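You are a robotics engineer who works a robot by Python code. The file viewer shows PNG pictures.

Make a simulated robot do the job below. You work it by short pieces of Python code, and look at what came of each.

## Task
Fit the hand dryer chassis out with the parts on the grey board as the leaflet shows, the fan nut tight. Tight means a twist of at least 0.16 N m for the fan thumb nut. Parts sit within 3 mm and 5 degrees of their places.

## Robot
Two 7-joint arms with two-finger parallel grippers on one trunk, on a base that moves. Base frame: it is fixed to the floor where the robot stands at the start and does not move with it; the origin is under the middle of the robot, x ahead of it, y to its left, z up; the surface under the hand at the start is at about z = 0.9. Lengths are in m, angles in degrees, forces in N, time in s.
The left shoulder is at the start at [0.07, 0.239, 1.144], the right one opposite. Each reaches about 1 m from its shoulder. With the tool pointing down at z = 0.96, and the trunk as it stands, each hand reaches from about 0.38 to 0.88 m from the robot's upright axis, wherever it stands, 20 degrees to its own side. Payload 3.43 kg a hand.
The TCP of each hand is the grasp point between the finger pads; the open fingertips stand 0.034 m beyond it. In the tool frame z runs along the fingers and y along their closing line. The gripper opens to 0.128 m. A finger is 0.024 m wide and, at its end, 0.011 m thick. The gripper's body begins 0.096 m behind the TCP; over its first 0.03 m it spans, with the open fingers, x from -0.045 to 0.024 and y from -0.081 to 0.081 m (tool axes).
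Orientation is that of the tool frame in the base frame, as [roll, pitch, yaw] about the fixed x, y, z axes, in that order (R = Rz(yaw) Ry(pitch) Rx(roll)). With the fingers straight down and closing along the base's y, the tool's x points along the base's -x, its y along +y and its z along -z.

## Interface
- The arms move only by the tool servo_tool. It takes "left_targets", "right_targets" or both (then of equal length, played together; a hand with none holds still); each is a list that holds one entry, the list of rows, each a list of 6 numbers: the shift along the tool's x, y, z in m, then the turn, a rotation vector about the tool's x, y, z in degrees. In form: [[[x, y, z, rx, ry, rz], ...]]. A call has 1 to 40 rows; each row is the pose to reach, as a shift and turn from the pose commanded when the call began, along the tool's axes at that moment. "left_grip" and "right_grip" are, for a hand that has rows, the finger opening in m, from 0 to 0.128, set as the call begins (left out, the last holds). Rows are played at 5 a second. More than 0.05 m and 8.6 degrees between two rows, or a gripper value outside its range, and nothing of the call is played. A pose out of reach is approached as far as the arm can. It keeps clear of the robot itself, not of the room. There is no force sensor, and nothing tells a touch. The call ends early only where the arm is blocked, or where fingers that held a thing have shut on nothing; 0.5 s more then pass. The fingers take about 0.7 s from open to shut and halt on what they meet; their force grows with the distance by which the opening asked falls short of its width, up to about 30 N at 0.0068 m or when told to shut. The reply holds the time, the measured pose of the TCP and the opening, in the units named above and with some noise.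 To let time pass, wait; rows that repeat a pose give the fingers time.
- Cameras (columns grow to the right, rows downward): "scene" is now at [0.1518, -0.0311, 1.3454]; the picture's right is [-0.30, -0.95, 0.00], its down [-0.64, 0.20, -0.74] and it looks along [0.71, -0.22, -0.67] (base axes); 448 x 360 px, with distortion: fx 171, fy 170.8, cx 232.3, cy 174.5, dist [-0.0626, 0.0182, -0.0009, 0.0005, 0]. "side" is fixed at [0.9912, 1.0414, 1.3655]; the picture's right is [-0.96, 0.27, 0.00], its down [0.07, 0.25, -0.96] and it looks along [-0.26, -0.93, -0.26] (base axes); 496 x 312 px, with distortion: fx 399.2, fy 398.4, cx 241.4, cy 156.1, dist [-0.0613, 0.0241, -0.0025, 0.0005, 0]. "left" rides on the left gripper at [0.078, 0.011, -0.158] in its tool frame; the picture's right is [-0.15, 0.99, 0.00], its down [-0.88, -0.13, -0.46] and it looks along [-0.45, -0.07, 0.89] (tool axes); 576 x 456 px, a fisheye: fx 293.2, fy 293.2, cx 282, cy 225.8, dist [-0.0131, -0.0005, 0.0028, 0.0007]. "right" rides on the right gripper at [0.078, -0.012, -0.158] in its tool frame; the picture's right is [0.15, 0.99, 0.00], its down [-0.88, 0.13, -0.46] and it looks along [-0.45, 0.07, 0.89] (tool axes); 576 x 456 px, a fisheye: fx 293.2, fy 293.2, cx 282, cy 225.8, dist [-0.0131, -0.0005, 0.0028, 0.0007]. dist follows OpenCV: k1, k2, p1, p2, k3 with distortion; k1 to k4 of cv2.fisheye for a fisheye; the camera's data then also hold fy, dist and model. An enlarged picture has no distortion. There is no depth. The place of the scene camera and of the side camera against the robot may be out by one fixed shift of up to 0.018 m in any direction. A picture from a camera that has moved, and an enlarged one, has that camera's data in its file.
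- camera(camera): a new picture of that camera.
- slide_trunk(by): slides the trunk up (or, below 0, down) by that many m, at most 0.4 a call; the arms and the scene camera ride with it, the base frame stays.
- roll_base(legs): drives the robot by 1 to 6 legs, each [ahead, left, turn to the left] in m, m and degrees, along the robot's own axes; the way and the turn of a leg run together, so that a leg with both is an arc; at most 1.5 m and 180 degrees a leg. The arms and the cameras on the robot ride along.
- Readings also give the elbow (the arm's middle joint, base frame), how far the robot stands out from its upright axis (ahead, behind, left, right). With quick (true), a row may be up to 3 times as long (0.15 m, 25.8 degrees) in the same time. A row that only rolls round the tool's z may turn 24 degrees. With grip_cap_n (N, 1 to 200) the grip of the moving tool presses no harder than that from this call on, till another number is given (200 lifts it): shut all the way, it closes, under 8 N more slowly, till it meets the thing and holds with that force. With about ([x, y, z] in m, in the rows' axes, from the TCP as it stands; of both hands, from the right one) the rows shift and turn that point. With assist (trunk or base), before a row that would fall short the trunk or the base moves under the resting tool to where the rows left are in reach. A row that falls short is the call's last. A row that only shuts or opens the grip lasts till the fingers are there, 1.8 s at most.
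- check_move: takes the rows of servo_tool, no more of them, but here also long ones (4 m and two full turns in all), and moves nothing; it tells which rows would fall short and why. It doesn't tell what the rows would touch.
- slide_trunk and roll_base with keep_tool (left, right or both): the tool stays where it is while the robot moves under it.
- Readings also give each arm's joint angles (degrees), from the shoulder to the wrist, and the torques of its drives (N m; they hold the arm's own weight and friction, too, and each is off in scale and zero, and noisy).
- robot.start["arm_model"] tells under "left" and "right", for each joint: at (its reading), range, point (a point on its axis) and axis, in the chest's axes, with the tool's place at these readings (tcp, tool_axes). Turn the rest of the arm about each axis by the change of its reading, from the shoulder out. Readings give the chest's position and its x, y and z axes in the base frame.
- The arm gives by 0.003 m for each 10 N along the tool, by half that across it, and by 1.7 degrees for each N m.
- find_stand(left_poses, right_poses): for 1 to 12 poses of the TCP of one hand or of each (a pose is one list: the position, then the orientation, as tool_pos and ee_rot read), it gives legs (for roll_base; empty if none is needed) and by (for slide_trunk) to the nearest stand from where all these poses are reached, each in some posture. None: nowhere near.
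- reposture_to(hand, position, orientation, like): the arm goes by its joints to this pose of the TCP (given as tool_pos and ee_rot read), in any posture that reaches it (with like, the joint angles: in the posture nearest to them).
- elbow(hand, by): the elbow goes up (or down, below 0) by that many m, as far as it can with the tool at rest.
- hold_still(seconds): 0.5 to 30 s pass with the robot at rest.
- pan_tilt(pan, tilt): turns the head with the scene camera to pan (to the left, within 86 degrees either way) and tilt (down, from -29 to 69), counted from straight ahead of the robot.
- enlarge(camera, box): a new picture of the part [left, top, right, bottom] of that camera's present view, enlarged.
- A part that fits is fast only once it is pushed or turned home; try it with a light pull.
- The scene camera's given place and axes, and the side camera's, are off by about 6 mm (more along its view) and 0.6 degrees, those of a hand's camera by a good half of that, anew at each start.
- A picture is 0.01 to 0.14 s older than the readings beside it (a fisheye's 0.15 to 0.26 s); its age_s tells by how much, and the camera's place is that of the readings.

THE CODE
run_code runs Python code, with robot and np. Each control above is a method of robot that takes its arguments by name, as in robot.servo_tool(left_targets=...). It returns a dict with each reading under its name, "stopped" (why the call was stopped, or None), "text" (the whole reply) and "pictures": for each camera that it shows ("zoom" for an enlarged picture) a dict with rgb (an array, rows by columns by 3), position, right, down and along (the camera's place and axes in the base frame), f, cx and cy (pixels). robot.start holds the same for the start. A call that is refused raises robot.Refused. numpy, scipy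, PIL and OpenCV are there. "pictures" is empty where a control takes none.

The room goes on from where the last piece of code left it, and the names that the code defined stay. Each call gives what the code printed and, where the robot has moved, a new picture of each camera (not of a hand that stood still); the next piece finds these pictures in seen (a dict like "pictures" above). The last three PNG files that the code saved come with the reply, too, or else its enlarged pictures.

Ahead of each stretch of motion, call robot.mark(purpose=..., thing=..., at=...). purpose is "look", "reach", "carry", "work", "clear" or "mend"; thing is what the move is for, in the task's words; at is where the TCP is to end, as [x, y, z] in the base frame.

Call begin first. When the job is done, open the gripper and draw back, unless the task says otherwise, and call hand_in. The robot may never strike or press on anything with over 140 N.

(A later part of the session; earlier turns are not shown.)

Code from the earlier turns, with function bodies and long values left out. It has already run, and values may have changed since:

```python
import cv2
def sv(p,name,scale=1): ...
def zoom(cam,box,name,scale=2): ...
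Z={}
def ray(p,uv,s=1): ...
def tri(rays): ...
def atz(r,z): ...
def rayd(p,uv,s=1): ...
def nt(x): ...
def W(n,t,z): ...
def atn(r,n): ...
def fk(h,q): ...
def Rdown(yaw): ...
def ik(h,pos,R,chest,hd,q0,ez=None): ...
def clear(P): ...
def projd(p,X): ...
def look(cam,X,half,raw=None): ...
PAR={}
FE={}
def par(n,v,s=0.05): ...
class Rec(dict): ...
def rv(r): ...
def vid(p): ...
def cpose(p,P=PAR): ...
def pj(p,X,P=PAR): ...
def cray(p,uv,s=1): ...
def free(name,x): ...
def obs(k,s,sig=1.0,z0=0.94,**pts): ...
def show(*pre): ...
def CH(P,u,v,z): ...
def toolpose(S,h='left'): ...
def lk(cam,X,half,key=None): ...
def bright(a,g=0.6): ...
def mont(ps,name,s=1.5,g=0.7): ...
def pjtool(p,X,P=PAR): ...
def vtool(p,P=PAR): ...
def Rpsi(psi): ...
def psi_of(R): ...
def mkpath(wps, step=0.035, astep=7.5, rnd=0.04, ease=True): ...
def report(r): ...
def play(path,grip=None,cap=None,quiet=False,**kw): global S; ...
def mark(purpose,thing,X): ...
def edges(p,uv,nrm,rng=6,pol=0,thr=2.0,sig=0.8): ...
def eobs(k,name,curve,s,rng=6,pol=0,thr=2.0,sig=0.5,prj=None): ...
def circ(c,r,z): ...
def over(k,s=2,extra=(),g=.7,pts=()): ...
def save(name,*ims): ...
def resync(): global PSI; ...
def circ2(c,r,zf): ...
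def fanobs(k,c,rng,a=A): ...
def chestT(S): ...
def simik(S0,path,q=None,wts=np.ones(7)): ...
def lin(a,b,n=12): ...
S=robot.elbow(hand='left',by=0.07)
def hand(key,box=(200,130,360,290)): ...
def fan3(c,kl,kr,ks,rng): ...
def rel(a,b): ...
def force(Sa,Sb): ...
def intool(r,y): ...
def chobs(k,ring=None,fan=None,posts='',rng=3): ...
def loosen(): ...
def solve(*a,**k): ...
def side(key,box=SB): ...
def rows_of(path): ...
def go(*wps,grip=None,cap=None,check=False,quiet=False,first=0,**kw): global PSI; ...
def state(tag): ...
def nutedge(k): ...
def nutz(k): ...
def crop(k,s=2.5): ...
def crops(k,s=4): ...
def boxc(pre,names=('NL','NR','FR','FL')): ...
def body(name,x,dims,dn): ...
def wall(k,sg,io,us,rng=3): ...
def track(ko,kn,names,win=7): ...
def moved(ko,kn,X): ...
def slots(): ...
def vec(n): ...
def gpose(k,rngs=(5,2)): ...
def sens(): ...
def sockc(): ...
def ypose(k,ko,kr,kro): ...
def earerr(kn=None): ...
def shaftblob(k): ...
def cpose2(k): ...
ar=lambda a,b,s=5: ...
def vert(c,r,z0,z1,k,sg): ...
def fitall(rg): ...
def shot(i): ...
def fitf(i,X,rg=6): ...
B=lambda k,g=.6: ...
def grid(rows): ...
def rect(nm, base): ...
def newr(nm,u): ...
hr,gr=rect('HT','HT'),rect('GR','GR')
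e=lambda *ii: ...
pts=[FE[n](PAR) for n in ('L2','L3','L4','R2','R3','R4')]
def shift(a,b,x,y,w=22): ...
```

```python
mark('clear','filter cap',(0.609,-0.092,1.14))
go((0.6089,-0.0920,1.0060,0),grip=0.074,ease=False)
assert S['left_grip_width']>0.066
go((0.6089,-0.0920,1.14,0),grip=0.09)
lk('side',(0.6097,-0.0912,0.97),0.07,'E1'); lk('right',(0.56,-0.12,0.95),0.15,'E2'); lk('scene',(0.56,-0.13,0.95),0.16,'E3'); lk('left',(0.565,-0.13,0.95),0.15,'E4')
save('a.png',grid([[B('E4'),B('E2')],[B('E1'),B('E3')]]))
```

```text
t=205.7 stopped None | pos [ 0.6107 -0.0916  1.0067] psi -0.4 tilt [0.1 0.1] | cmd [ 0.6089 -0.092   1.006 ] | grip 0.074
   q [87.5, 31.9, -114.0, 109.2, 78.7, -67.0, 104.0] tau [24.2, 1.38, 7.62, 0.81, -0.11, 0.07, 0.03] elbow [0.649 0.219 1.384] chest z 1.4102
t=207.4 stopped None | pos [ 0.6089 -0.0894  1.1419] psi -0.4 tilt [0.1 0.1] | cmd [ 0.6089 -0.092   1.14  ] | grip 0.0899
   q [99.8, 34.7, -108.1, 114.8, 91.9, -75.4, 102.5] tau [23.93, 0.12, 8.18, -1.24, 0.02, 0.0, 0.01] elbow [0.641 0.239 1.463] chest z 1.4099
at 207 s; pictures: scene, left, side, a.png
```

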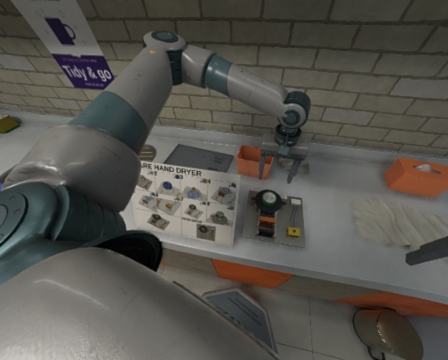

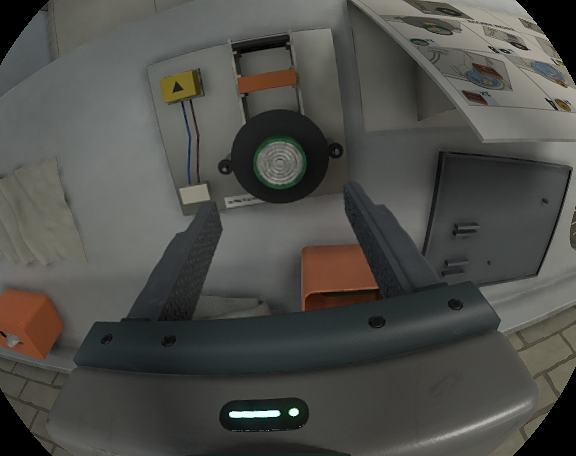

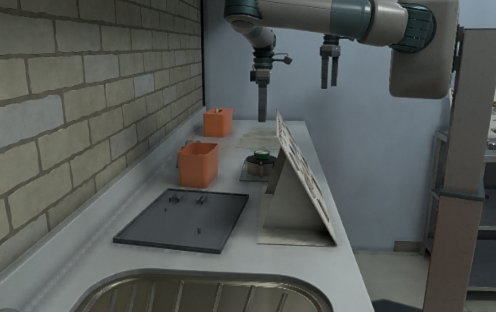

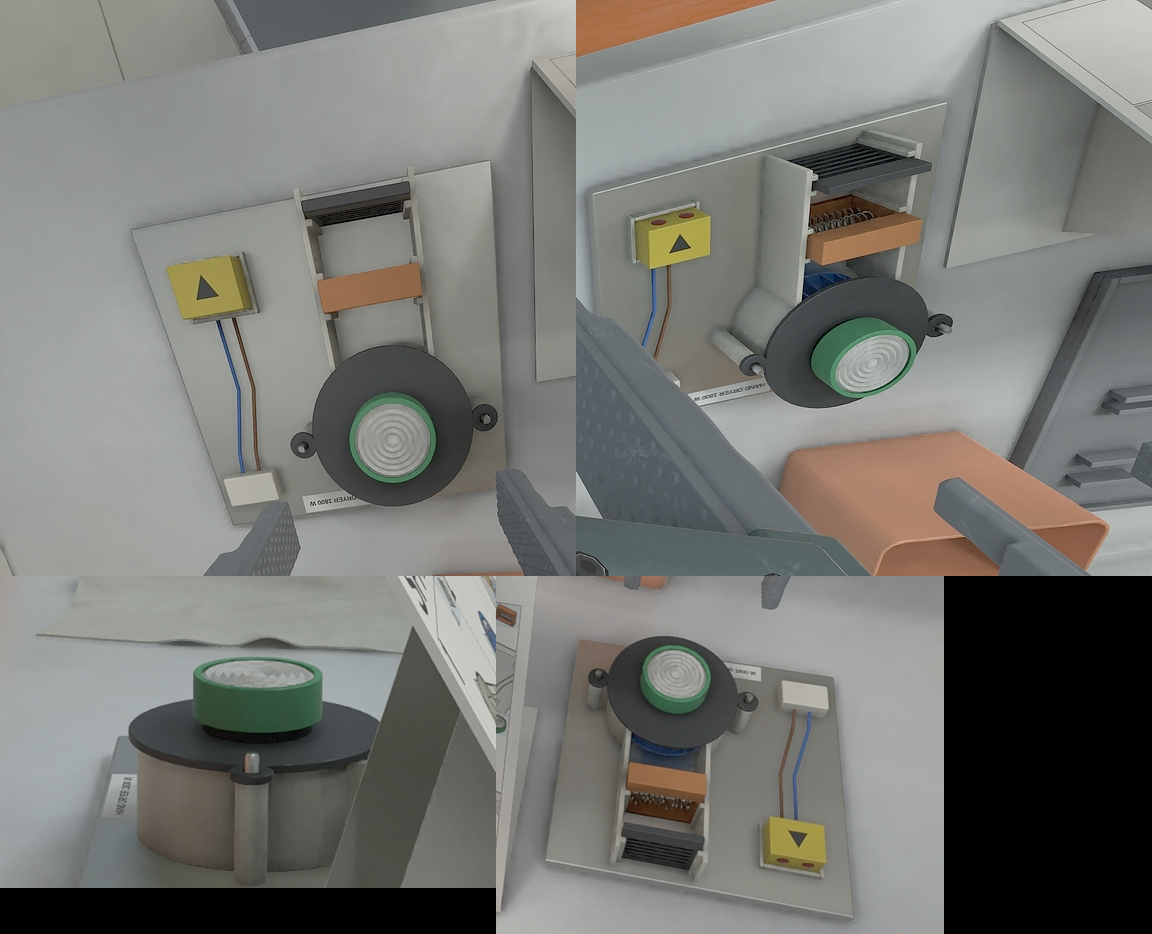

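Request:
hand_in()

```text
Handed in.
```

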